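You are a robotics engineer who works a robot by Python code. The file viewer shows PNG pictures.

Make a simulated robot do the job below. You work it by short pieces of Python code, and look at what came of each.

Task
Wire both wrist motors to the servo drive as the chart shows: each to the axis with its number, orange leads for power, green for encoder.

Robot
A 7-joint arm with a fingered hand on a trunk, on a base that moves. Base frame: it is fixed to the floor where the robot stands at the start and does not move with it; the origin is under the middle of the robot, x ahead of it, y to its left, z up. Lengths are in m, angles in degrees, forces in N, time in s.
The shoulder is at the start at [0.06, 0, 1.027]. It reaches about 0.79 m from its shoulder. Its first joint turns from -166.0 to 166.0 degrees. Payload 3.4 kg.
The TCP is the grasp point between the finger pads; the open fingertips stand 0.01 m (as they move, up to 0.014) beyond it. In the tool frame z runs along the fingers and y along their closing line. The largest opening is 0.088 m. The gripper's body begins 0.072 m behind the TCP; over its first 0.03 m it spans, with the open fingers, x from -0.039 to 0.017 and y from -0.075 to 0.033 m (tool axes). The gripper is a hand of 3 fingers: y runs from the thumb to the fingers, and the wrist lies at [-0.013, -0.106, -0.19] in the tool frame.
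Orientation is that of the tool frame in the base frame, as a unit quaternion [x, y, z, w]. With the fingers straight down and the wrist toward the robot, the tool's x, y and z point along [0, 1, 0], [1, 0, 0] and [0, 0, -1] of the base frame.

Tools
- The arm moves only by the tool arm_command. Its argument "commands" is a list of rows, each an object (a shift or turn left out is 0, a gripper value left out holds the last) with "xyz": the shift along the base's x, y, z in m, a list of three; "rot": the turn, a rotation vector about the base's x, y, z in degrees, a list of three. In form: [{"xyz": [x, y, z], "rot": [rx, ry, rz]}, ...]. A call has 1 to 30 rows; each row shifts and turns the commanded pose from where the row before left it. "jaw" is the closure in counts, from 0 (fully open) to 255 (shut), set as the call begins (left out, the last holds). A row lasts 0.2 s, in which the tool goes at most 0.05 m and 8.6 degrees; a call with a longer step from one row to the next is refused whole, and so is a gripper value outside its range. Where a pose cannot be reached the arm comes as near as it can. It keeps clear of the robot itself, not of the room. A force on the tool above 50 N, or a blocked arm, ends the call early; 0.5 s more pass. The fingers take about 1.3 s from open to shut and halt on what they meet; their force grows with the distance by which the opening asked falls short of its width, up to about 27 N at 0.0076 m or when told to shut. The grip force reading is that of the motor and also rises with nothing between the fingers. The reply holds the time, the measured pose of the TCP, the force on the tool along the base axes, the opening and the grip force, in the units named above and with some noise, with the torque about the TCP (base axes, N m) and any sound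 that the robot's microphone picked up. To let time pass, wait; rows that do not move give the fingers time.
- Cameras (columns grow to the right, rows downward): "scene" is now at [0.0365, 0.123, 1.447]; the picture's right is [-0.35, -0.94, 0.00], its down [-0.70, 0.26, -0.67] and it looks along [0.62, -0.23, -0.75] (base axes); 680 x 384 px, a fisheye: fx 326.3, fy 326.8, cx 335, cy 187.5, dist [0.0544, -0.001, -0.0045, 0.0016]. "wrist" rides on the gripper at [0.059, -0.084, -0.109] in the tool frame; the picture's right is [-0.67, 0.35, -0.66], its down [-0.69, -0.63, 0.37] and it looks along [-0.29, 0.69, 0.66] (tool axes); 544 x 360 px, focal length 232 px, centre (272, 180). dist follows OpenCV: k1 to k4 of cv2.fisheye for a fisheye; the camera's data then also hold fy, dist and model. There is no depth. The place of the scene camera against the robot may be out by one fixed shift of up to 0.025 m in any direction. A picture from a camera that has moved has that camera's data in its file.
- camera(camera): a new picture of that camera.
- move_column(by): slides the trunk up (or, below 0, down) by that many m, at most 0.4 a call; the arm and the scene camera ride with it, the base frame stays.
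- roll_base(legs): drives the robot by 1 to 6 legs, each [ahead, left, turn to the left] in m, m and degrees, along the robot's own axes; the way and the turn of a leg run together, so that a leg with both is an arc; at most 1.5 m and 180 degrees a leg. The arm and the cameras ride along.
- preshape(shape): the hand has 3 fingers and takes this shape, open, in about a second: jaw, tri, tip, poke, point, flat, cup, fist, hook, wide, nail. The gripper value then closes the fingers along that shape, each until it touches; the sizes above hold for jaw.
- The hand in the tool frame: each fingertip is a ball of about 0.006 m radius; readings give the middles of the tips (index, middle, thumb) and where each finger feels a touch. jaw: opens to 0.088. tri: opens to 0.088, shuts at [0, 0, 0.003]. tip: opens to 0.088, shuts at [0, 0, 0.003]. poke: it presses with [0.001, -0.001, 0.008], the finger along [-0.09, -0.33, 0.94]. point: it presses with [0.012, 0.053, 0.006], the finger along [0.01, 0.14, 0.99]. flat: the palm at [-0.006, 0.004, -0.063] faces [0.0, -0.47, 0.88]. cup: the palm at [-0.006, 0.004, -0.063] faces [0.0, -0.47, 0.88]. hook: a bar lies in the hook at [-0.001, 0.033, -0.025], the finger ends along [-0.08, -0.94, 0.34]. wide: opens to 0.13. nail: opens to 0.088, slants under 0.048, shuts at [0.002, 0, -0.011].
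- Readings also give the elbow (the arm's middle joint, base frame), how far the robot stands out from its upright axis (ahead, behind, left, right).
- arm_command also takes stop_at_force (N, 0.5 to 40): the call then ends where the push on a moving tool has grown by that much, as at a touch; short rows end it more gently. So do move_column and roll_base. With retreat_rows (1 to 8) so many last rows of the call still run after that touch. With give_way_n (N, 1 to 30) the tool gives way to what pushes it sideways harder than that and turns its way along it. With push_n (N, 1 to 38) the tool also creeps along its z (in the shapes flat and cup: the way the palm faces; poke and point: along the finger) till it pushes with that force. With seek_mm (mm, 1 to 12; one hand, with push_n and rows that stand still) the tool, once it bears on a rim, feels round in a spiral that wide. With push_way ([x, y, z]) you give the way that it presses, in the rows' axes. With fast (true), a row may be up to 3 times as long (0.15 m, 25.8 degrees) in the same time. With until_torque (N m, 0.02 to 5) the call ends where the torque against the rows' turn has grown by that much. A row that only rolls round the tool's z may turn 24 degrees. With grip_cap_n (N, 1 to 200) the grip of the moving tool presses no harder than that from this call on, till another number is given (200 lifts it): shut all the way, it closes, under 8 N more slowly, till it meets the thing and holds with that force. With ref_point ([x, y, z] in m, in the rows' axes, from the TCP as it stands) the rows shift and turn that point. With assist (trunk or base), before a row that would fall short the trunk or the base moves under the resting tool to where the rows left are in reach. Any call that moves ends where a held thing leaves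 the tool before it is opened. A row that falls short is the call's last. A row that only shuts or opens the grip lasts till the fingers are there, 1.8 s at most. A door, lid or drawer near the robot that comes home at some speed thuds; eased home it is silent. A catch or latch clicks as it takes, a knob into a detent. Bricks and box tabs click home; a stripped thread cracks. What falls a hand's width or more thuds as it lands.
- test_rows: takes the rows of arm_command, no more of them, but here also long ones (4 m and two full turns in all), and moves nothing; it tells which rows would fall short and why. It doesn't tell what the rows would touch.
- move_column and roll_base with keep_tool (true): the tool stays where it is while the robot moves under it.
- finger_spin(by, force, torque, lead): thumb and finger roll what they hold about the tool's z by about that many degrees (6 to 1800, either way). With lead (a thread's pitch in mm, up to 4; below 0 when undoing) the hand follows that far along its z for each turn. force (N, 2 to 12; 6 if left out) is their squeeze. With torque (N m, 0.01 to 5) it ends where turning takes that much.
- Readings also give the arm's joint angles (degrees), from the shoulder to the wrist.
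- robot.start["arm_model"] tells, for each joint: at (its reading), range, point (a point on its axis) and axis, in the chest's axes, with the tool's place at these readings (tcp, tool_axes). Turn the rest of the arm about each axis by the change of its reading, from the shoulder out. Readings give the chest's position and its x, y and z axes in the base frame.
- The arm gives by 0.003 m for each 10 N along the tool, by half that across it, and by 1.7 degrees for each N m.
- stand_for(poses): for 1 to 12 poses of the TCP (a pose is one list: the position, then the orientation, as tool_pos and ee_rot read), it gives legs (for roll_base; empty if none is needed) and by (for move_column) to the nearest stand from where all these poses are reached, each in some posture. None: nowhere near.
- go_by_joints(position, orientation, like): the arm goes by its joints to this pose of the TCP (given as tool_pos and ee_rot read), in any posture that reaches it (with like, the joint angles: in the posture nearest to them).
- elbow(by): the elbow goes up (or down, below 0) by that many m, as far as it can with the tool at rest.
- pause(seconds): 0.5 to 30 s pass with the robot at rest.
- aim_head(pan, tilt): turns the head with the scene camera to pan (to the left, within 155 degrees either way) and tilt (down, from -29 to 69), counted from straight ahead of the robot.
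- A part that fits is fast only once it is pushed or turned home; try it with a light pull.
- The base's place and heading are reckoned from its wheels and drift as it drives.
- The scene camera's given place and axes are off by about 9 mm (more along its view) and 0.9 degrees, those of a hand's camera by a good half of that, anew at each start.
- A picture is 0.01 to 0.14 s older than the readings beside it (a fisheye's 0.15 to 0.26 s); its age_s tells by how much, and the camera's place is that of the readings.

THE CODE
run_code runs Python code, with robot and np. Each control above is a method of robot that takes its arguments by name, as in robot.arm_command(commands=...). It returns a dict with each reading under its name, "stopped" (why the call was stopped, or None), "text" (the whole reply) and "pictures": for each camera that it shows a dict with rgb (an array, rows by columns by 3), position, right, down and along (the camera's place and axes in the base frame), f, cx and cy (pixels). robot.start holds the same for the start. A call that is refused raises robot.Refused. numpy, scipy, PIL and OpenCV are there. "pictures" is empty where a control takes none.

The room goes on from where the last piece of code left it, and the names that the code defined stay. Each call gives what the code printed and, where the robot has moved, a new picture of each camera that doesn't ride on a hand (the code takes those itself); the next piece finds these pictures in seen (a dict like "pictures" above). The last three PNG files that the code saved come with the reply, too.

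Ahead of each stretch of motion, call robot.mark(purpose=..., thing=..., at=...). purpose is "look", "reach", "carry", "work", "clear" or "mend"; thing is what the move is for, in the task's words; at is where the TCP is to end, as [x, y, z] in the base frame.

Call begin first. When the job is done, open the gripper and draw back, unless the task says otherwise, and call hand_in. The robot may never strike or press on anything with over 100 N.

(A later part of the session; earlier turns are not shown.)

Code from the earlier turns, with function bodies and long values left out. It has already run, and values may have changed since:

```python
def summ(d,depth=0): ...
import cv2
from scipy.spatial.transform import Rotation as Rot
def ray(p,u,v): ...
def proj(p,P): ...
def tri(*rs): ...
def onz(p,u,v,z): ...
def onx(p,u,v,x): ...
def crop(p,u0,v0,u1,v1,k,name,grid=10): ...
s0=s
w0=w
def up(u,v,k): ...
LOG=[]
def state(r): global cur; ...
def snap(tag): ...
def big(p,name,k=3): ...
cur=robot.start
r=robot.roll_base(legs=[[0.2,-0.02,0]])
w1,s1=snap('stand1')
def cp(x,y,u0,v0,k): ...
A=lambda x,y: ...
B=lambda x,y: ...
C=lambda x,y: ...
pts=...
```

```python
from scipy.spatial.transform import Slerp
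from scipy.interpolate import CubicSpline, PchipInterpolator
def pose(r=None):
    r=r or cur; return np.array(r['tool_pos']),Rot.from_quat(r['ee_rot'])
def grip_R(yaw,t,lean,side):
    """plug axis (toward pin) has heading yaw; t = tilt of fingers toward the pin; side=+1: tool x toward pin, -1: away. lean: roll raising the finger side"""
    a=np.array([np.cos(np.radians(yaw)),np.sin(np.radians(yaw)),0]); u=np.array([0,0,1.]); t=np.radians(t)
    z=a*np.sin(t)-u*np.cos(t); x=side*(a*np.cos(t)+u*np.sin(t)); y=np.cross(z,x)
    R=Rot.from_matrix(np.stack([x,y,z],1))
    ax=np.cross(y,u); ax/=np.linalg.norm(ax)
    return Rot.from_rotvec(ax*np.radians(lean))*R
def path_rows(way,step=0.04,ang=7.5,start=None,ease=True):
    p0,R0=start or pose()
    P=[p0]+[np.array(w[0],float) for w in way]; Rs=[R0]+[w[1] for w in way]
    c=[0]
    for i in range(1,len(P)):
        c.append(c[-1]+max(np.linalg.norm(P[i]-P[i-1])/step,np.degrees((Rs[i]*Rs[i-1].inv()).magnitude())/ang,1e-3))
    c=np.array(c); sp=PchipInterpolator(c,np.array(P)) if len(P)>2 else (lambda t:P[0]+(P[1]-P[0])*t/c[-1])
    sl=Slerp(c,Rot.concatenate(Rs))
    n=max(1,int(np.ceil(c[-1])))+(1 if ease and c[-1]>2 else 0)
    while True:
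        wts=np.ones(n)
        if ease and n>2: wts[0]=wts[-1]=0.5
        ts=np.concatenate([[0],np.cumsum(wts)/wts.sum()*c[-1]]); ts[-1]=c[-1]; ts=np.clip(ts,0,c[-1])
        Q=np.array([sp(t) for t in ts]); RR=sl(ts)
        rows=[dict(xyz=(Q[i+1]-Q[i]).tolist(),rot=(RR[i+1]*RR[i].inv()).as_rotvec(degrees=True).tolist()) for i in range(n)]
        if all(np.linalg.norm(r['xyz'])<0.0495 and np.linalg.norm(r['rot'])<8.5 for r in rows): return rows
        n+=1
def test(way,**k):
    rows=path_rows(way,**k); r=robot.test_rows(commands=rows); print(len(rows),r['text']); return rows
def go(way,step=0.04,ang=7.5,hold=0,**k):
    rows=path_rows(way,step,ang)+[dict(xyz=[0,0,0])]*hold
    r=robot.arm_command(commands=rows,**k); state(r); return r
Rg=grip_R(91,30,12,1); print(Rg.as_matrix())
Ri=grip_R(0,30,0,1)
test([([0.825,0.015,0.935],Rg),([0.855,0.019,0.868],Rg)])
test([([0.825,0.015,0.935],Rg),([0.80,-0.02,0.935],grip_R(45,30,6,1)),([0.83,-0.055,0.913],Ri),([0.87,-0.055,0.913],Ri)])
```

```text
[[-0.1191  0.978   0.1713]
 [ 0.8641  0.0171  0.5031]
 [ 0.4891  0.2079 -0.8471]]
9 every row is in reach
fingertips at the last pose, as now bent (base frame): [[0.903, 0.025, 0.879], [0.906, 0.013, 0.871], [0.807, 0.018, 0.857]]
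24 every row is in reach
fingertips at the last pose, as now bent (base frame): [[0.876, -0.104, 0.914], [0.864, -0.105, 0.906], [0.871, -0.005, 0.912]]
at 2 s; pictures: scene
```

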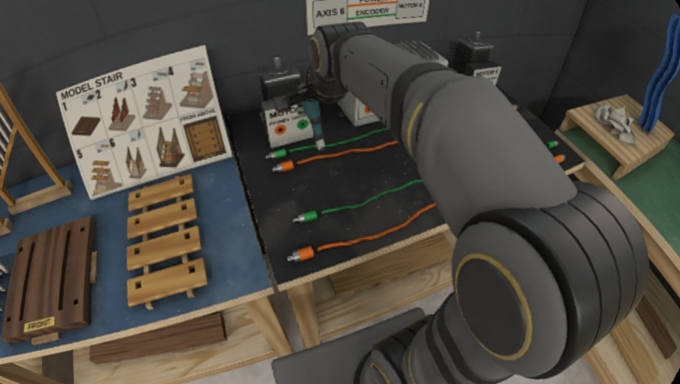

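```python
robot.mark(purpose='reach',thing='rear green lead, left plug',at=[0.825,0.017,0.93])
r=go([([0.825,0.017,0.93],Rg)],jaw=160)
w2,s2=snap('preG2L'); big(w2,'w.png'); crop(s2,220,60,580,260,5,'a.png',20)
```

```text
{'stopped': None, 'clock': 3.9, 'tool_pos': [0.8256, 0.0173, 0.9312], 'ee_rot': [0.654, 0.705, 0.251, -0.115], 'ft_force': [0.5, -0.1, -0.5], 'wrist_torque': [-0.01, 0.01, -0.02], 'finger_gap': 0.0334, 'grasp_force': 0.0, 'joint angles': [10.9, 33.6, 1.5, 93.8, 83.8, 31.5, -71.8], 'elbow': [0.4281, -0.0519, 1.2255], 'robot x, y, heading': [0.1988, -0.02, 0.3], 'chest position': [0.1976, -0.0187, 1.0259]}
['fingertips: [[0.0054, 0.0217, 0.003], [-0.0091, 0.0225, 0.0029], [0.0003, -0.0233, 0.0023]]', "joints allow a turn about the tool's z of: [20.0, -80.0]"]
snap 2 preG2L
at 4 s; pictures: scene, w.png, a.png
```

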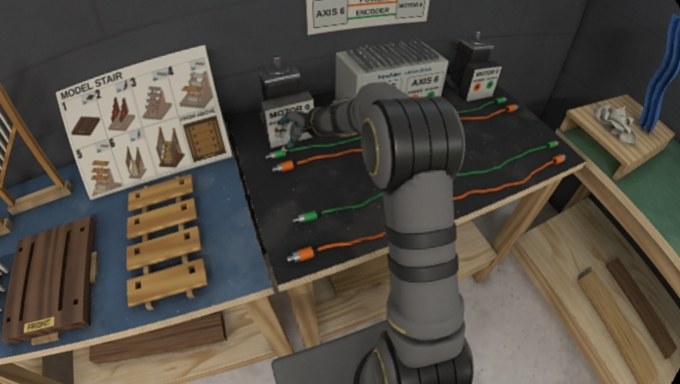

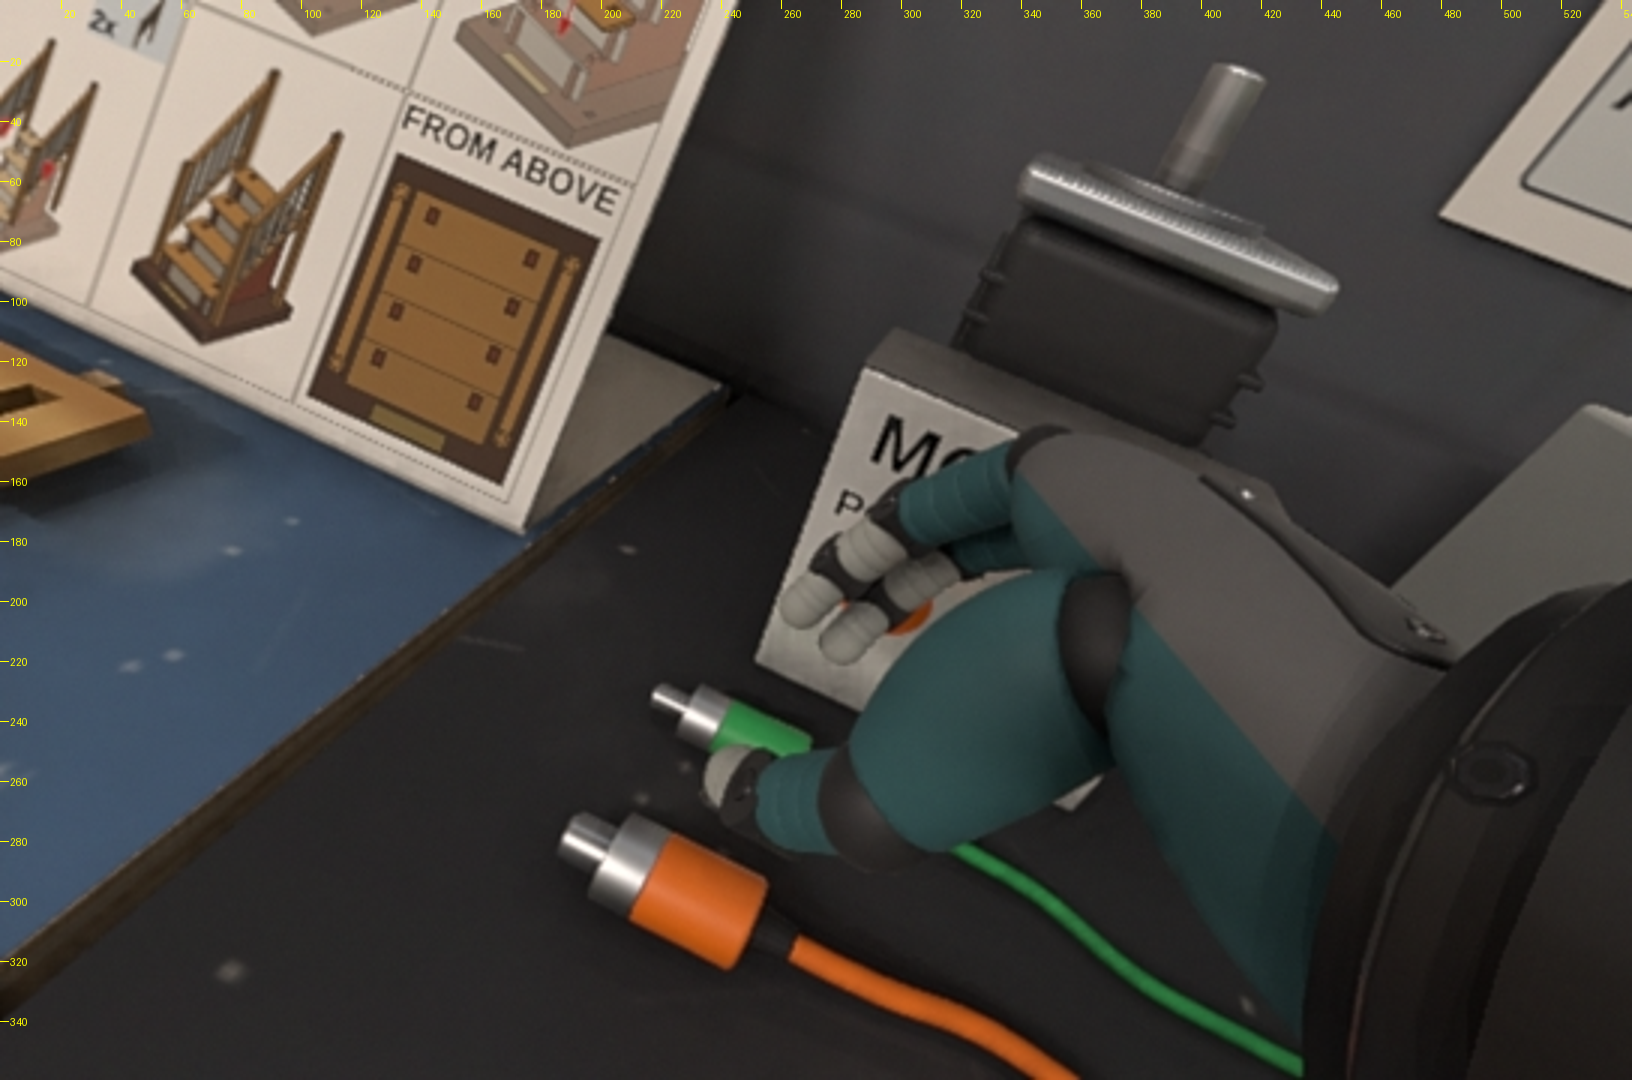

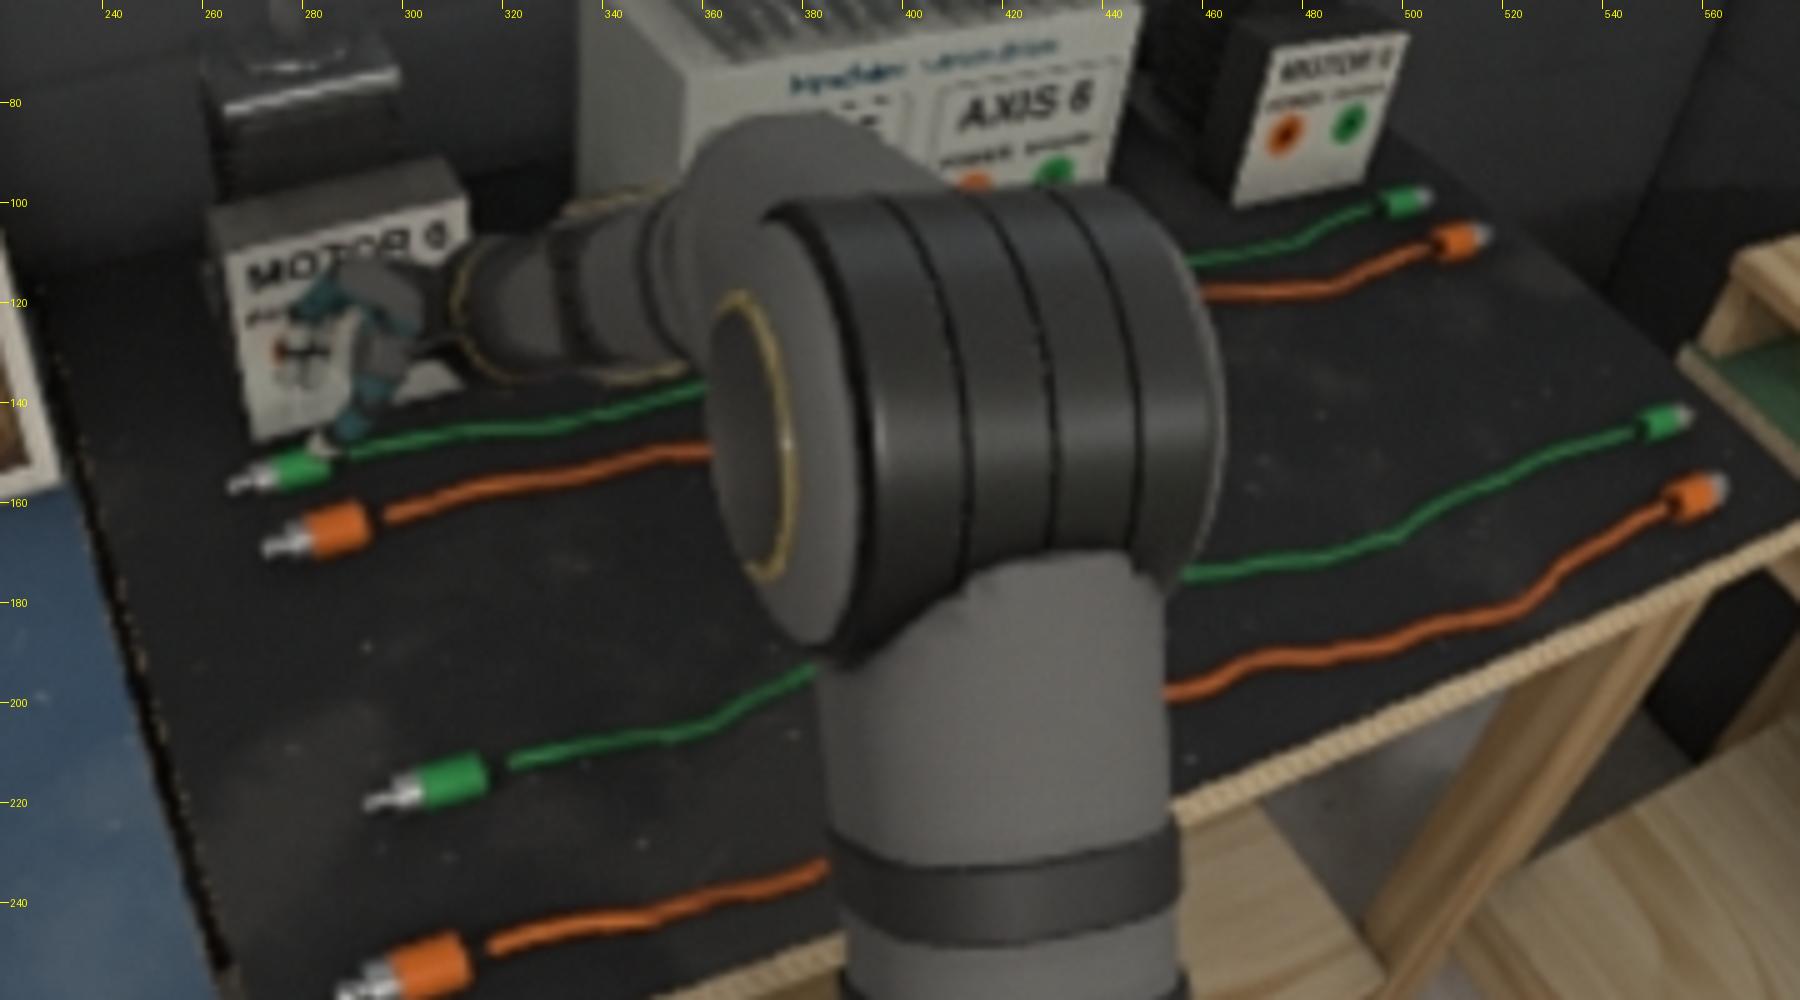

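```python
from scipy.optimize import least_squares
from scipy.ndimage import map_coordinates
from scipy.sparse import lil_matrix
CAL={'w':np.zeros(6),'s':np.zeros(6)}   # shift (cam axes), rotvec (cam axes)
STAND={0:np.zeros(3),1:np.zeros(3)}      # odometry error of each stand -> world (world = stand 1)
for i,l in enumerate(LOG): l['stand']=0 if i==0 else 1
PERT={}
def standT(k,e=None):
    e=STAND[k] if e is None else e
    c=np.array([*[l for l in LOG if l['stand']==k][0]['r']['robot x, y, heading'][:2],0])
    Rz=Rot.from_rotvec([0,0,e[2]]).as_matrix()
    return Rz,c+np.array([e[0],e[1],0])-Rz@c
def cam(i,c,cal=None,e=None,pert=None,world=True):
    p=LOG[i][c]; cal=CAL[c] if cal is None else cal
    if pert is None: pert=PERT.get((i,c),np.zeros(6))
    M=np.stack([p['right'],p['down'],p['along']],1); U,_,Vt=np.linalg.svd(M); M=U@Vt
    pos=p['position']+M@(cal[:3]+pert[:3]); M=M@Rot.from_rotvec(cal[3:]+pert[3:]).as_matrix()
    if world:
        Rz,t=standT(LOG[i]['stand'],e); pos=Rz@pos+t; M=Rz@M
    q=dict(p); q.update(position=pos,right=M[:,0],down=M[:,1],along=M[:,2]); return q
def gray(i,c):
    k='g'+c
    if k not in LOG[i]: LOG[i][k]=cv2.GaussianBlur(LOG[i][c]['rgb'].astype(np.float32).mean(2),(0,0),0.6)
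    return LOG[i][k]
def rays(p,uv):
    uv=np.asarray(uv,float).reshape(-1,2)
    if p.get('model')=='fisheye':
        K=np.array([[p['f'],0,p['cx']],[0,p['fy'],p['cy']],[0,0,1]])
        xy=cv2.fisheye.undistortPoints(uv[None],K,np.array(p['dist']))[0]
    else: xy=(uv-[p['cx'],p['cy']])/p['f']
    d=xy[:,:1]*p['right']+xy[:,1:]*p['down']+p['along']
    return d/np.linalg.norm(d,axis=1,keepdims=True)
def onplane(p,uv,P0,n):
    d=rays(p,uv); o=p['position']; return o+d*(((np.array(P0)-o)@n)/(d@n))[:,None]
FEAT=[]
def match(f,i,c,S=7,h=6,thr=0.85):
    pt=cam(i,c); pr=cam(*f['ref'])
    if (f['P']-pt['position'])@pt['along']<0.03: return None
    uv=proj(pt,f['P'])[0]; G=gray(i,c); H,W=G.shape
    if not(h+S+1<uv[0]<W-h-S-2 and h+S+1<uv[1]<H-h-S-2): return None
    g=np.mgrid[-h:h+1,-h:h+1][::-1].reshape(2,-1).T.astype(float)
    X=onplane(pt,uv+g,f['P'],f['n']); ur=proj(pr,X); ur+=f['obs'][f['ref']]-proj(pr,f['P'])[0]
    sc=np.sqrt(abs(np.linalg.det(np.stack([ur[1]-ur[0],ur[2*h+1]-ur[0]]))))
    if not 0.35<sc<2.6: return None
    Gr=gray(*f['ref'])
    if sc>1.3: Gr=cv2.GaussianBlur(Gr,(0,0),0.7*np.sqrt(sc*sc-1))
    if sc<0.77: G=cv2.GaussianBlur(G,(0,0),0.7*np.sqrt(1/sc/sc-1))
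    T=map_coordinates(Gr,[ur[:,1],ur[:,0]],order=1,mode='nearest').reshape(2*h+1,-1).astype(np.float32)
    if T.std()<1.5: return None
    d=np.zeros(2)
    for it,SS in enumerate((S,2)):
        I=cv2.getRectSubPix(G,(2*(h+SS)+1,)*2,tuple(map(float,uv+d)))
        N=cv2.matchTemplate(I,T,cv2.TM_CCOEFF_NORMED); y,x=np.unravel_index(N.argmax(),N.shape)
        if N.max()<thr or x in(0,2*SS) or y in(0,2*SS): return None
        n=N[y-1:y+2,x-1:x+2].astype(float)
        gr=np.array([n[1,2]-n[1,0],n[2,1]-n[0,1]])/2
        xy=(n[2,2]+n[0,0]-n[0,2]-n[2,0])/4
        Hs=np.array([[n[1,2]+n[1,0]-2*n[1,1],xy],[xy,n[2,1]+n[0,1]-2*n[1,1]]])
        ev=np.linalg.eigvalsh(-Hs)
        if ev[0]<0.012: return None
        d=d+np.array([x-SS,y-SS])-np.linalg.solve(Hs,gr)
    return uv+d
def addfeat(i,c,poly,P0,n,N=40,q=0.03,name=''):
    G=gray(i,c); m=np.zeros(G.shape,np.uint8); cv2.fillPoly(m,[np.array(poly,np.int32)],1)
    k=cv2.goodFeaturesToTrack(G,N,q,7,mask=m,blockSize=5)
    if k is None: return
    n=np.array(n,float); n/=np.linalg.norm(n)
    for uv in k[:,0]:
        FEAT.append(dict(P=onplane(cam(i,c),uv,P0,n)[0],n=n,ref=(i,c),obs={(i,c):uv.astype(float)},name=name))
def matchall(ims,**k):
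    for ic in ims:
        n=0
        for f in FEAT:
            if ic==f['ref'] or f.get('manual'): continue
            m=match(f,*ic,**k)
            if m is not None: f['obs'][ic]=m;n+=1
            else: f['obs'].pop(ic,None)
        print(ic,n,end='; ')
    print()
# card plane from three points
cd=[tri(ray(w1,*up(*a,3)),ray(w2,*up(*b,3)))[0] for a,b in (((535,294),(524,534)),((402,131),(308,398)),((648,126),(601,239)))]
ncard=np.cross(cd[1]-cd[0],cd[2]-cd[0]); ncard/=np.linalg.norm(ncard); print(cd,ncard)
for n_,a,b in (('TL',A(788,148),(864,366)),('BL',A(443,470),(755,660)),('BR',A(848,863),(1070,810)),('speck',A(263,170),(627,549)),('sp2',up(408,495,3),(230,971)),('chart',up(1130,321,3),(1439,214))):
    print(n_,tri(ray(w1,*a),ray(w2,*up(*b,3))))
```

```text
[array([0.9047, 0.1404, 0.8534]), array([0.9095, 0.2443, 0.8641]), array([0.9617, 0.1566, 0.9528])] [ 0.8667  0.0112 -0.4986]
TL (array([0.9043, 0.0372, 0.9688]), [0.0019, 0.0019])
BL (array([0.8868, 0.0363, 0.8657]), [0.0008, 0.0008])
BR (array([ 0.9574, -0.1129,  0.7964]), [0.0003, 0.0003])
speck (array([0.9206, 0.1049, 0.8558]), [0.001, 0.001])
sp2 (array([0.7547, 0.0949, 0.8522]), [0.001, 0.001])
chart (array([ 1.1351, -0.1497,  1.0564]), [0.0007, 0.0007])
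at 4 s; pictures: none, as the robot has not moved
```

```python
FEAT.clear()
t3=lambda L:[(x/3,y/3) for x,y in L]
addfeat(2,'w',t3([(20,20),(700,20),(520,510),(20,280)]),cd[0]+[-0.005,0,0.003],ncard,N=60,name='card')
addfeat(2,'w',t3([(20,330),(490,560),(20,900)]),[0,0,0.857],[0,0,1],N=10,q=0.02,name='blue')
addfeat(1,'w',t3([(20,260),(330,180),(500,300),(20,660)]),[0,0,0.857],[0,0,1],N=10,q=0.02,name='blue')
addfeat(1,'w',t3([(100,680),(660,270),(560,430),(520,540),(800,780),(620,880),(330,700),(240,760),(330,870),(700,1060),(300,1060),(120,880)]),[0,0,0.856],[0,0,1],N=25,q=0.01,name='table')
addfeat(1,'w',t3([(775,315),(900,470),(820,520),(790,560),(655,428)]),[0.892,0,0],[1,0,0],N=25,q=0.02,name='m6')
addfeat(1,'w',t3([(1125,320),(1610,40),(1610,560),(1440,620),(1230,460)]),[1.095,0,0],[1,0,0],N=50,name='chart')
addfeat(0,'w',t3([(20,20),(480,20),(560,110),(130,250),(20,180)]),[0,0,0.885],[0,0,1],N=20,name='stairs')
addfeat(0,'w',t3([(400,500),(600,400),(720,420),(800,600),(700,720),(640,580),(640,470),(460,510)]),[0,0,0.856],[0,0,1],N=10,q=0.01,name='table')
print(len(FEAT))
def manual(name,obs,n=(1,0,0)):
    P=tri(*[ray(cam(*k),*v) for k,v in obs.items()])[0]
    FEAT.append(dict(P=P,n=np.array(n,float),ref=list(obs)[0],obs={k:np.array(v) for k,v in obs.items()},name=name,manual=True))
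manual('m6pow',{(1,'w'):A(693,465),(0,'w'):B(689,541),(1,'s'):C(243,718),(0,'s'):cp(158,457,240,0,5)})
manual('m6enc',{(1,'w'):A(899,674),(0,'w'):B(881,766),(1,'s'):C(421,674),(0,'s'):cp(253,435,240,0,5)})
manual('TL',{(1,'w'):A(788,148),(0,'w'):B(835,188),(1,'s'):C(120,567),(2,'w'):up(864,366,3)})
manual('BL',{(1,'w'):A(443,470),(0,'w'):B(413,570),(1,'s'):C(166,866),(2,'w'):up(755,660,3)})
manual('chartBL',{(1,'w'):up(1130,321,3),(0,'w'):up(1151,248,3),(2,'w'):up(1439,214,3),(0,'s'):cp(280,75,240,0,5)})
manual('G2tip',{(1,'w'):A(281,479),(0,'w'):B(296,548),(1,'s'):C(126,938),(2,'w'):up(655,693,3)})
manual('O2tip',{(1,'w'):A(146,655),(0,'w'):B(210,682),(1,'s'):C(182,1037),(2,'w'):up(569,833,3)})
def BA(verbose=True,ref=1):
    F=[f for f in FEAT if len(f['obs'])>=2]
    ims=sorted({k for f in F for k in f['obs']}); st=[k for k in STAND if k!=ref]
    x0=np.concatenate([CAL['w'],CAL['s']]+[STAND[k] for k in st]+[PERT.get(k,np.zeros(6)) for k in ims]+[f['P'] for f in F])
    o1=12;o2=o1+3*len(st);o3=o2+6*len(ims)
    idx={k:[j for j,f in enumerate(F) if k in f['obs']] for k in ims}; UV={k:np.array([F[j]['obs'][k] for j in idx[k]]) for k in ims}
    Pn=np.array([f['n'] for f in F]); P0=np.array([f.setdefault('P0',f['P'].copy()) for f in F])
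    tab=np.array([f['name']=='table' for f in F])
    sig=np.concatenate([[.004]*3,[.008]*3,[.015]*3,[.015]*3]+[[.006,.006,.008]]*len(st)+[[.0004]*3+[.0012]*3]*len(ims))
    def res(x,det=False):
        P=x[o3:].reshape(-1,3); out=[]; D={}
        for a,k in enumerate(ims):
            sk=LOG[k[0]]['stand']; e=x[o1+3*st.index(sk):][:3] if sk in st else STAND[sk]
            q=cam(*k,cal=x[:6] if k[1]=='w' else x[6:12],e=e,pert=x[o2+6*a:o2+6*a+6])
            d=proj(q,P[idx[k]])-UV[k]; D[k]=d
            nr=np.linalg.norm(d,axis=1,keepdims=True)/0.3+1e-9
            out.append((d/0.3*np.sqrt(4*np.log1p(nr**2/4))/nr).ravel())
        if det: return D
        out.append(x[:o3]/sig); out.append(((P-P0)*Pn).sum(1)/0.05)
        return np.concatenate(out)
    m=len(res(x0)); J=lil_matrix((m,len(x0)),dtype=int); r0=0
    for a,k in enumerate(ims):
        n=len(idx[k]); J[r0:r0+2*n,(0 if k[1]=='w' else 6):(6 if k[1]=='w' else 12)]=1; J[r0:r0+2*n,o2+6*a:o2+6*a+6]=1
        sk=LOG[k[0]]['stand']
        if sk in st: J[r0:r0+2*n,o1+3*st.index(sk):o1+3*st.index(sk)+3]=1
        for b,j in enumerate(idx[k]): J[r0+2*b:r0+2*b+2,o3+3*j:o3+3*j+3]=1
        r0+=2*n
    for j in range(o3): J[r0+j,j]=1
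    for j in range(len(F)): J[r0+o3+j,o3+3*j:o3+3*j+3]=1
    from scipy.optimize._numdiff import approx_derivative, group_columns
    from scipy.sparse.linalg import spsolve
    import scipy.sparse as sps
    J=J.tocsr(); gc=group_columns(J); x=x0; lam=1e-6; c0=(res(x)**2).sum()
    for it in range(40):
        Jm=approx_derivative(res,x,method='2-point',abs_step=1e-7,sparsity=(J,gc)); H=(Jm.T@Jm).tocsc(); g=Jm.T@res(x)
        for tr in range(12):
            dx=-spsolve(H+lam*sps.diags(H.diagonal()).tocsc(),g); c1=(res(x+dx)**2).sum()
            if c1<c0: break
            lam*=10
        else: break
        x=x+dx; lam=max(lam/10,1e-10); done=c0-c1<0.02; c0=c1
        if done: break
    CAL['w']=x[:6];CAL['s']=x[6:12]
    for a,k in enumerate(st): STAND[k]=x[o1+3*a:o1+3*a+3]
    for a,k in enumerate(ims): PERT[k]=x[o2+6*a:o2+6*a+6]
    for j,f in enumerate(F): f['P']=x[o3+3*j:o3+3*j+3]
    if verbose:
        D=res(x,True); print('cost',round(c0),m,'it',it,{k:(len(d),round(float(np.median(np.linalg.norm(d,axis=1))),2)) for k,d in D.items()})
        E=np.zeros((len(x),12));E[:12]=np.eye(12); sd=np.sqrt(np.diag(spsolve(H,E)[:12]))
        for j,c in enumerate('ws'): print(c,CAL[c][:3]*1000,np.degrees(CAL[c][3:]),'sd',(sd[6*j:6*j+3]*1000).round(1),np.degrees(sd[6*j+3:6*j+6]).round(2))
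        print('stand',STAND)
BA(); 
for rep in range(2):
    matchall([(0,'w'),(1,'w'),(2,'w'),(0,'s'),(1,'s'),(2,'s')],S=6 if rep==0 else 3); BA()
def rep_():
    for f in FEAT:
        if f.get('manual'): print(f['name'],f['P'])
    for nm,ax in (('table',2),('blue',2),('m6',0),('chart',0)):
        v=np.array([f['P'] for f in FEAT if f['name']==nm and len(f['obs'])>=3])
        if len(v): print(nm,len(v),np.median(v[:,ax]),np.sort(v[:,ax]))
rep_()
```

```text
201
cost 16 108 it 6 {(0, 's'): (3, 0.2), (0, 'w'): (7, 0.18), (1, 's'): (6, 0.1), (1, 'w'): (7, 0.08), (2, 'w'): (5, 0.07)}
w [ 2.9191 -3.1201 -2.9877] [-0.0641 -0.7108 -0.0572] sd [3.1 3.  3.1] [0.28 0.23 0.35]
s [ 1.6985 18.9167 -0.0991] [-0.1304  0.2475  0.1187] sd [7.2 5.8 6.3] [0.34 0.47 0.39]
stand {0: array([-0.0045,  0.0004, -0.0003]), 1: array([0., 0., 0.])}
(0, 'w') 119; (1, 'w') 33; (2, 'w') 11; (0, 's') 80; (1, 's') 113; (2, 's') 102; 
cost 644 1588 it 39 {(0, 's'): (83, 0.14), (0, 'w'): (152, 0.08), (1, 's'): (119, 0.11), (1, 'w'): (136, 0.06), (2, 's'): (102, 0.09), (2, 'w'): (80, 0.08)}
w [-1.5866 -3.9096 -7.1898] [-0.263  -0.5219 -0.0622] sd [2.5 2.5 2.5] [0.23 0.2  0.3 ]
s [ 1.0905 21.7994  5.9455] [-0.0582  0.0838  0.3546] sd [3.7 3.2 3.8] [0.14 0.29 0.29]
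stand {0: array([-0.0007, -0.0009,  0.0014]), 1: array([0., 0., 0.])}
(0, 'w') 117; (1, 'w') 43; (2, 'w') 12; (0, 's') 90; (1, 's') 124; (2, 's') 116; 
cost 253 1673 it 10 {(0, 's'): (93, 0.14), (0, 'w'): (150, 0.07), (1, 's'): (130, 0.1), (1, 'w'): (146, 0.06), (2, 's'): (116, 0.1), (2, 'w'): (80, 0.08)}
w [-2.0062 -3.7386 -7.3377] [-0.2453 -0.5099 -0.0709] sd [2.5 2.5 2.5] [0.23 0.19 0.29]
s [ 0.3654 22.6917  6.0969] [-0.0143  0.1214  0.3561] sd [3.7 3.2 3.7] [0.14 0.29 0.28]
stand {0: array([-0.0007, -0.0007,  0.0012]), 1: array([0., 0., 0.])}
m6pow [0.8962 0.0107 0.9061]
m6enc [ 0.8979 -0.0504  0.9059]
TL [0.8979 0.0427 0.9732]
BL [0.899  0.0435 0.8505]
chartBL [ 1.1167 -0.1382  1.0591]
G2tip [0.8568 0.0639 0.8604]
O2tip [0.802  0.0577 0.8649]
table 27 0.8511154210704102 [0.8463 0.8489 0.8503 0.8503 0.8506 0.8508 0.8508 0.8509 0.8509 0.8509 0.851  0.8511 0.8511 0.8511 0.8512 0.8515 0.8516 0.8522 0.8525 0.8533 0.8536 0.8541
 0.8546 0.8598 0.8607 0.8609 0.8619]
blue 9 0.8522178585357779 [0.8518 0.8519 0.852  0.8522 0.8522 0.8523 0.8524 0.8759 0.8759]
m6 19 0.897109379059006 [0.883  0.8959 0.8963 0.8964 0.8965 0.8965 0.8967 0.8969 0.8969 0.8971 0.8971 0.8976 0.8977 0.898  0.8981 0.8982 0.8986 0.8987 0.8992]
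chart 10 1.115842208775402 [1.1135 1.1138 1.1138 1.1141 1.1149 1.1168 1.1175 1.1181 1.119  1.119 ]
at 4 s; pictures: none, as the robot has not moved
```

```python
from PIL import ImageDraw
def overlay(p,box,k,name,pts=(),balls=(),lines=(),gamma=0.75):
    u0,v0,u1,v1=box
    q=dict(p); q['rgb']=(255*(p['rgb']/255.)**gamma).astype(np.uint8)
    im=crop(q,u0,v0,u1,v1,k,name); d=ImageDraw.Draw(im)
    T=lambda uv:[((u-u0+.5)*k,(v-v0+.5)*k) for u,v in uv]
    for P,col in pts:
        (x,y),=T(proj(p,P)); d.line([(x-6,y),(x+6,y)],fill=col); d.line([(x,y-6),(x,y+6)],fill=col)
    for P,rad,col in balls:
        v=P-p['position']; v/=np.linalg.norm(v); e1=np.cross(v,[0,0,1.]); e1/=np.linalg.norm(e1); e2=np.cross(v,e1)
        a=np.linspace(0,2*np.pi,40)[:,None]; d.line(T(proj(p,P+rad*(np.cos(a)*e1+np.sin(a)*e2))),fill=col)
    for L,col in lines: d.line(T(proj(p,np.array(L))),fill=col)
    im.save(name)
def toolcam(i,cal=None):
    p=cam(i,'w',cal=cal,pert=np.zeros(6),world=False); P,R=pose(LOG[i]['r']); Ri=R.inv()
    q=dict(p); q.update(position=Ri.apply(p['position']-P),right=Ri.apply(p['right']),down=Ri.apply(p['down']),along=Ri.apply(p['along'])); return q
for i in range(3):
    q=toolcam(i,np.zeros(6)); print(q['position'],q['right'],q['down'],q['along'])
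for i,nm,box in ((2,'a.png',(220,160,330,290)),(1,'b.png',(195,150,325,330))):
    q=toolcam(i); q0=toolcam(i,np.zeros(6)); tips=np.array(LOG[i]['r']['fingertips'])
    print(proj(q,tips),proj(q0,tips))
    overlay(q,box,9 if i==2 else 7,nm,balls=[(t,0.006,(255,0,0)) for t in tips])
```

```text
[ 0.0594 -0.0825 -0.1089] [-0.6678  0.3475 -0.6583] [-0.6867 -0.6288  0.3648] [-0.2872  0.6956  0.6585]
[ 0.0576 -0.0836 -0.1096] [-0.6703  0.3504 -0.6542] [-0.6852 -0.6307  0.3644] [-0.2849  0.6925  0.6628]
[ 0.0579 -0.0847 -0.109 ] [-0.6698  0.3495 -0.6551] [-0.6855 -0.6301  0.3648] [-0.2853  0.6934  0.6616]
[[275.3766 197.4236]
 [288.6993 209.4552]
 [255.9484 253.6901]] [[270.5277 193.9142]
 [284.5258 206.5741]
 [249.4227 252.4464]]
[[287.4496 175.5225]
 [297.7107 186.6284]
 [234.534  299.0203]] [[283.3278 171.5466]
 [294.0598 183.2237]
 [225.7687 300.6395]]
at 4 s; pictures: a.png, b.png
```

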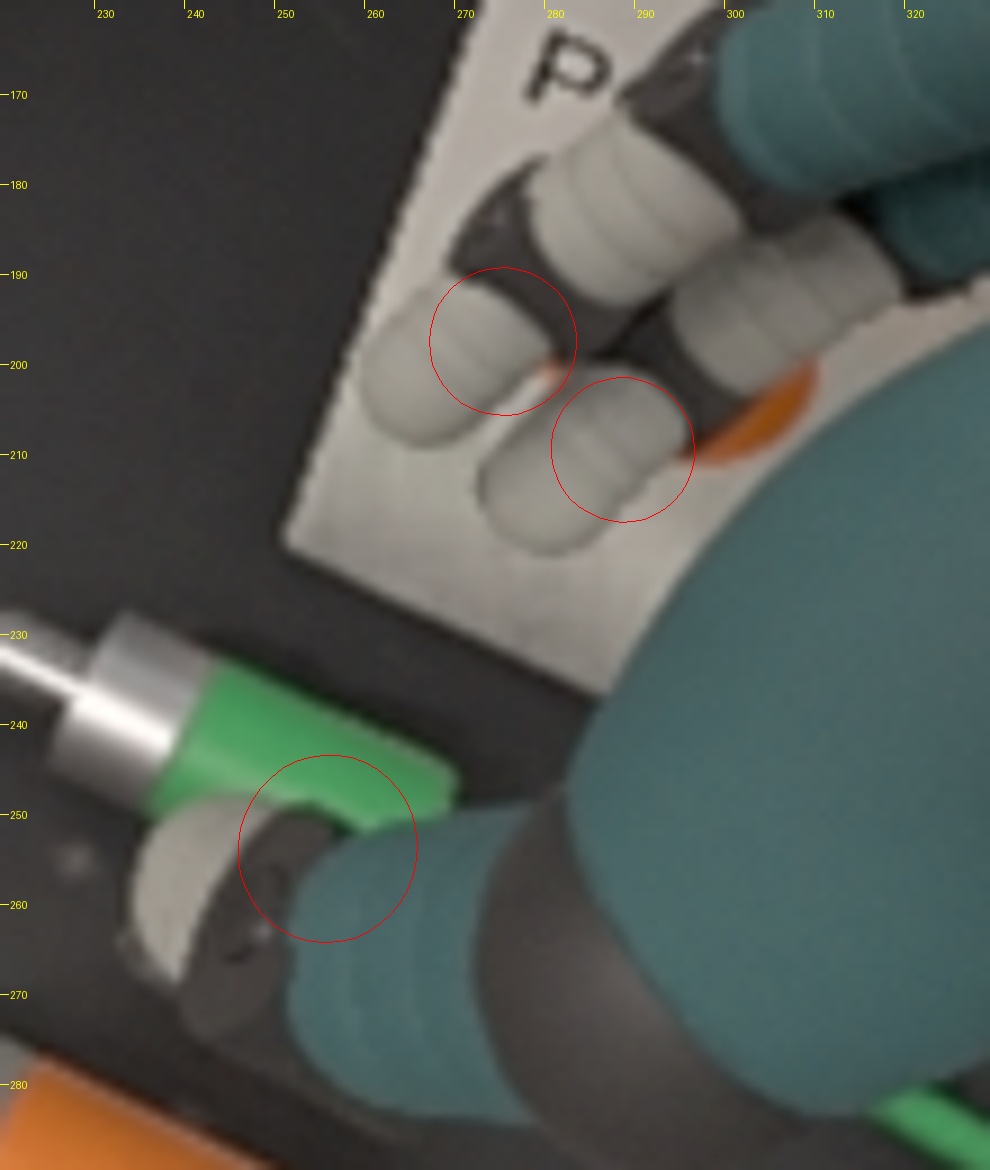

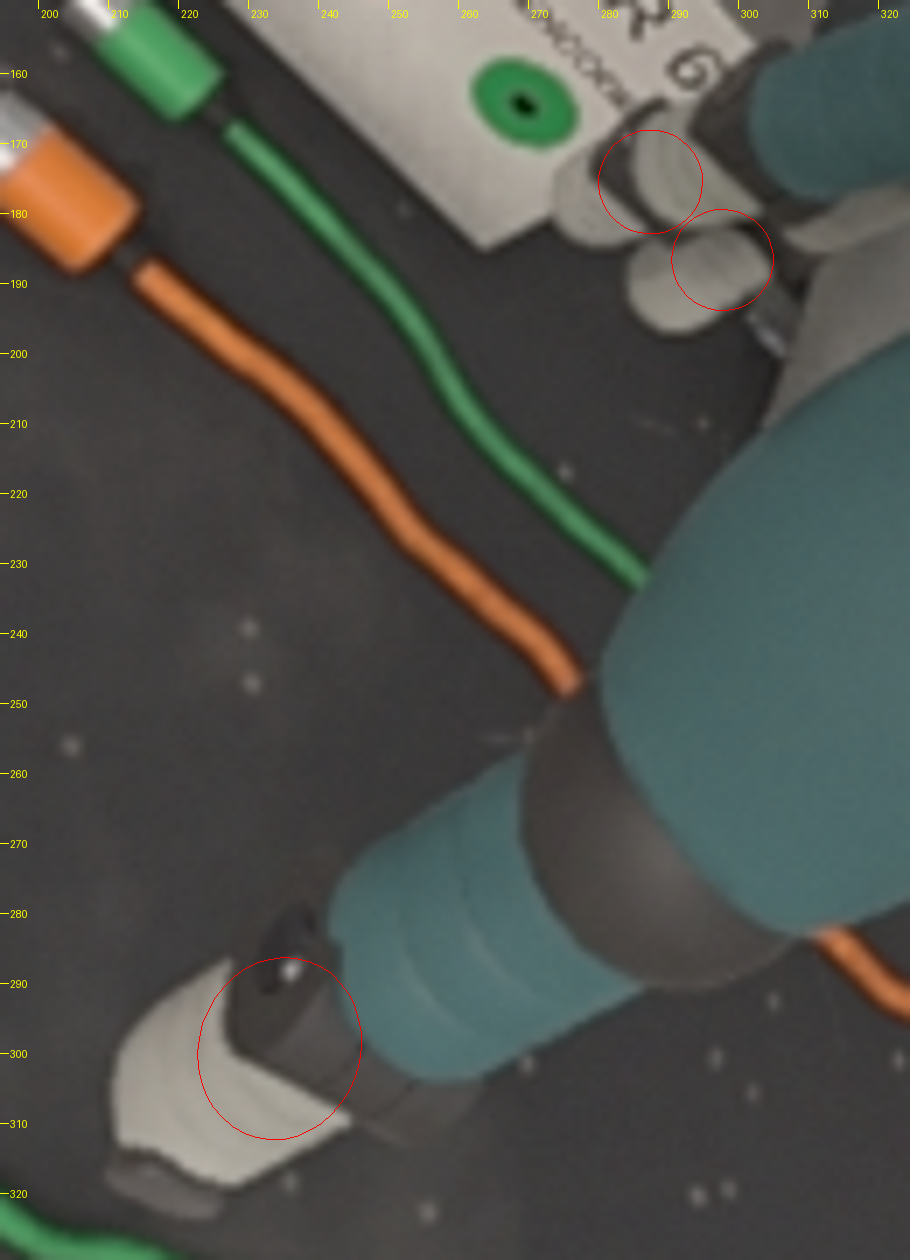

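```python
import inspect
def mount():
    qs=[toolcam(i,np.zeros(6)) for i in range(len(LOG))]
    pos=np.mean([q['position'] for q in qs],0); Rm=Rot.from_matrix([np.stack([q['right'],q['down'],q['along']],1) for q in qs]).mean()
    return pos,Rm
MP,MR=mount(); MP=(MP*3+np.array([0.059,-0.084,-0.109])*3)/6; print(MP,MR.as_matrix().T)
def tcam(cal=None,i=None):
    cal=CAL['w'] if cal is None else cal
    M=MR.as_matrix(); pos=MP+M@cal[:3]; M=M@Rot.from_rotvec(cal[3:]).as_matrix()
    q=dict(LOG[-1 if i is None else i]['w']); q.update(position=pos,right=M[:,0],down=M[:,1],along=M[:,2]); return q
TIPS=[(np.array(LOG[2]['r']['fingertips'][0]),(266.8,201.5),1.0),(np.array(LOG[2]['r']['fingertips'][1]),(280.6,213.3),1.0),
      (np.array(LOG[1]['r']['fingertips'][0]),(280.3,177.5),1.0),(np.array(LOG[1]['r']['fingertips'][1]),(291.0,189.8),1.0),
      (np.array(LOG[2]['r']['fingertips'][2]),(244.5,258.5),2.0),(np.array(LOG[1]['r']['fingertips'][2]),(222.5,306),3.0)]
def tipres(cal):
    q=tcam(cal); return np.concatenate([(proj(q,P)[0]-uv)/s for P,uv,s in TIPS])
f=least_squares(lambda c:np.concatenate([tipres(c),c[:3]/0.004,(c[3:]-CAL['w'][3:])/0.004]),CAL['w']); print(f.x[:3]*1000,np.degrees(f.x[3:]),tipres(f.x))
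BA_src='''
def BA(verbose=True,ref=1,tips=True):
    F=[f for f in FEAT if len(f['obs'])>=2]
    ims=sorted({k for f in F for k in f['obs']}); st=[k for k in STAND if k!=ref]
    x0=np.concatenate([CAL['w'],CAL['s']]+[STAND[k] for k in st]+[PERT.get(k,np.zeros(6)) for k in ims]+[f['P'] for f in F])
    o1=12;o2=o1+3*len(st);o3=o2+6*len(ims)
    idx={k:[j for j,f in enumerate(F) if k in f['obs']] for k in ims}; UV={k:np.array([F[j]['obs'][k] for j in idx[k]]) for k in ims}
    Pn=np.array([f['n'] for f in F]); P0=np.array([f.setdefault('P0',f['P'].copy()) for f in F])
    sig=np.concatenate([[.004]*3,[.008]*3,[.015]*3,[.015]*3]+[[.012,.012,.015]]*len(st)+[([SP]*3+[SR]*3 if k[1]=='w' else [.002]*3+[.004]*3) for k in ims])
    def res(x,det=False):
        P=x[o3:].reshape(-1,3); out=[]; D={}
        for a,k in enumerate(ims):
            sk=LOG[k[0]]['stand']; e=x[o1+3*st.index(sk):][:3] if sk in st else STAND[sk]
            q=cam(*k,cal=x[:6] if k[1]=='w' else x[6:12],e=e,pert=x[o2+6*a:o2+6*a+6])
            d=proj(q,P[idx[k]])-UV[k]; D[k]=d
            nr=np.linalg.norm(d,axis=1,keepdims=True)/0.3+1e-9
            out.append((d/0.3*np.sqrt(4*np.log1p(nr**2/4))/nr).ravel())
        if det: return D
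        out.append(x[:o3]/sig); out.append(((P-P0)*Pn).sum(1)/0.05); out.append(tipres(x[:6])*tips)
        return np.concatenate(out)
    m=len(res(x0)); J=lil_matrix((m,len(x0)),dtype=int); r0=0
    for a,k in enumerate(ims):
        n=len(idx[k]); J[r0:r0+2*n,(0 if k[1]=='w' else 6):(6 if k[1]=='w' else 12)]=1; J[r0:r0+2*n,o2+6*a:o2+6*a+6]=1
        sk=LOG[k[0]]['stand']
        if sk in st: J[r0:r0+2*n,o1+3*st.index(sk):o1+3*st.index(sk)+3]=1
        for b,j in enumerate(idx[k]): J[r0+2*b:r0+2*b+2,o3+3*j:o3+3*j+3]=1
        r0+=2*n
    for j in range(o3): J[r0+j,j]=1
    for j in range(len(F)): J[r0+o3+j,o3+3*j:o3+3*j+3]=1
    J[r0+o3+len(F):,:6]=1
    from scipy.optimize._numdiff import approx_derivative, group_columns
    from scipy.sparse.linalg import spsolve
    import scipy.sparse as sps
    J=J.tocsr(); gc=group_columns(J); x=x0; lam=1e-6; c0=(res(x)**2).sum()
    for it in range(25):
        Jm=approx_derivative(res,x,method='2-point',abs_step=1e-7,sparsity=(J,gc)); H=(Jm.T@Jm).tocsc(); g=Jm.T@res(x)
        for tr in range(12):
            dx=-spsolve(H+lam*sps.diags(H.diagonal()).tocsc(),g); c1=(res(x+dx)**2).sum()
            if c1<c0: break
            lam*=10
        else: break
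        x=x+dx; lam=max(lam/10,1e-10); done=c0-c1<0.05; c0=c1
        if done: break
    CAL['w']=x[:6];CAL['s']=x[6:12]
    for a,k in enumerate(st): STAND[k]=x[o1+3*a:o1+3*a+3]
    for a,k in enumerate(ims): PERT[k]=x[o2+6*a:o2+6*a+6]
    for j,f in enumerate(F): f['P']=x[o3+3*j:o3+3*j+3]
    if verbose:
        D=res(x,True); print('cost',round(c0),m,'it',it,{k:(len(d),round(float(np.median(np.linalg.norm(d,axis=1))),2)) for k,d in list(D.items())[-8:]})
        E=np.zeros((len(x),12));E[:12]=np.eye(12); sd=np.sqrt(np.diag(spsolve(H,E)[:12]))
        for j,c in enumerate('ws'): print(c,CAL[c][:3]*1000,np.degrees(CAL[c][3:]),'sd',(sd[6*j:6*j+3]*1000).round(1),np.degrees(sd[6*j+3:6*j+6]).round(2))
        print('stand',STAND,'tips',tipres(CAL['w']).round(1))
'''
exec(BA_src); SP,SR=0.0006,0.002
BA(); rep_()
for k,v in PERT.items(): print(k,v[:3]*1000,np.degrees(v[3:]))
q=cam(2,'s'); P,R=pose(); tips=P+R.apply(cur['fingertips'])
overlay(q,(255,100,325,175),14,'a.png',balls=[(t,0.006,(255,0,0)) for t in tips])
q=cam(1,'s'); P,R=pose(LOG[1]['r']); tips=P+R.apply(LOG[1]['r']['fingertips'])
overlay(q,(275,90,345,165),14,'b.png',balls=[(t,0.006,(255,0,0)) for t in tips])
```

```text
[ 0.0586 -0.0838 -0.1091] [[-0.6693  0.3491 -0.6558]
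 [-0.6858 -0.6298  0.3646]
 [-0.2858  0.6938  0.661 ]]
[ 4.1446 -4.737  -3.5375] [-0.175  -0.4628 -0.0854] [-0.2042 -0.2968 -0.146   0.1379  0.3116  0.2093  0.2471 -0.8158  0.0966  0.7226 -0.0542  0.0746]
cost 251 1685 it 2 {(0, 's'): (93, 0.13), (0, 'w'): (150, 0.07), (1, 's'): (130, 0.1), (1, 'w'): (146, 0.06), (2, 's'): (116, 0.1), (2, 'w'): (80, 0.09)}
w [ 3.6996 -5.6423 -5.2982] [-0.3881 -0.3463 -0.1976] sd [0.7 0.8 1.6] [0.21 0.19 0.29]
s [ 0.0716 17.1376  7.1056] [0.0282 0.36   0.2631] sd [3.1 2.2 2.8] [0.19 0.28 0.31]
stand {0: array([-0.001 , -0.0003,  0.0007]), 1: array([0., 0., 0.])} tips [-0.  -0.2 -0.2  0.1  0.3  0.5  0.1 -0.6  0.4  0.5  0.3 -0.3]
m6pow [0.9006 0.0058 0.9086]
m6enc [ 0.9021 -0.0554  0.9087]
TL [0.9026 0.0381 0.9755]
BL [0.9034 0.0384 0.8528]
chartBL [ 1.1209 -0.1428  1.0621]
G2tip [0.8612 0.0589 0.8626]
O2tip [0.8064 0.0528 0.8672]
table 27 0.8538288614852185 [0.8493 0.852  0.8528 0.8532 0.8532 0.8533 0.8534 0.8535 0.8535 0.8536 0.8537 0.8537 0.8537 0.8538 0.8538 0.8539 0.8539 0.8547 0.8555 0.8556 0.8561 0.8563
 0.8566 0.8623 0.8634 0.8635 0.8644]
blue 9 0.8538078906452552 [0.8535 0.8537 0.8538 0.8538 0.8538 0.8539 0.854  0.8772 0.8772]
m6 19 0.9014371472127292 [0.8874 0.9004 0.9008 0.9008 0.9008 0.9012 0.9012 0.9013 0.9014 0.9014 0.9015 0.9018 0.9019 0.9023 0.9023 0.9024 0.903  0.903  0.9035]
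chart 10 1.1201284175697674 [1.1179 1.1182 1.1182 1.1185 1.1191 1.1211 1.1218 1.1224 1.123  1.1232]
(0, 's') [-0.2896  0.9691  0.7055] [ 0.0414 -0.0455  0.0138]
(0, 'w') [0.0318 0.0142 0.0109] [-0.103  -0.0647 -0.07  ]
(1, 's') [ 0.3817 -0.2237 -0.7986] [-0.0135  0.0323  0.0034]
(1, 'w') [-0.2868  0.1243  0.3301] [ 0.0166 -0.0019  0.0743]
(2, 'w') [ 0.0502 -0.2659 -0.486 ] [ 0.0594  0.0154 -0.0104]
(2, 's') [-0.0908 -0.4407  0.2195] [-0.0259  0.0388  0.0016]
at 4 s; pictures: a.png, b.png
```

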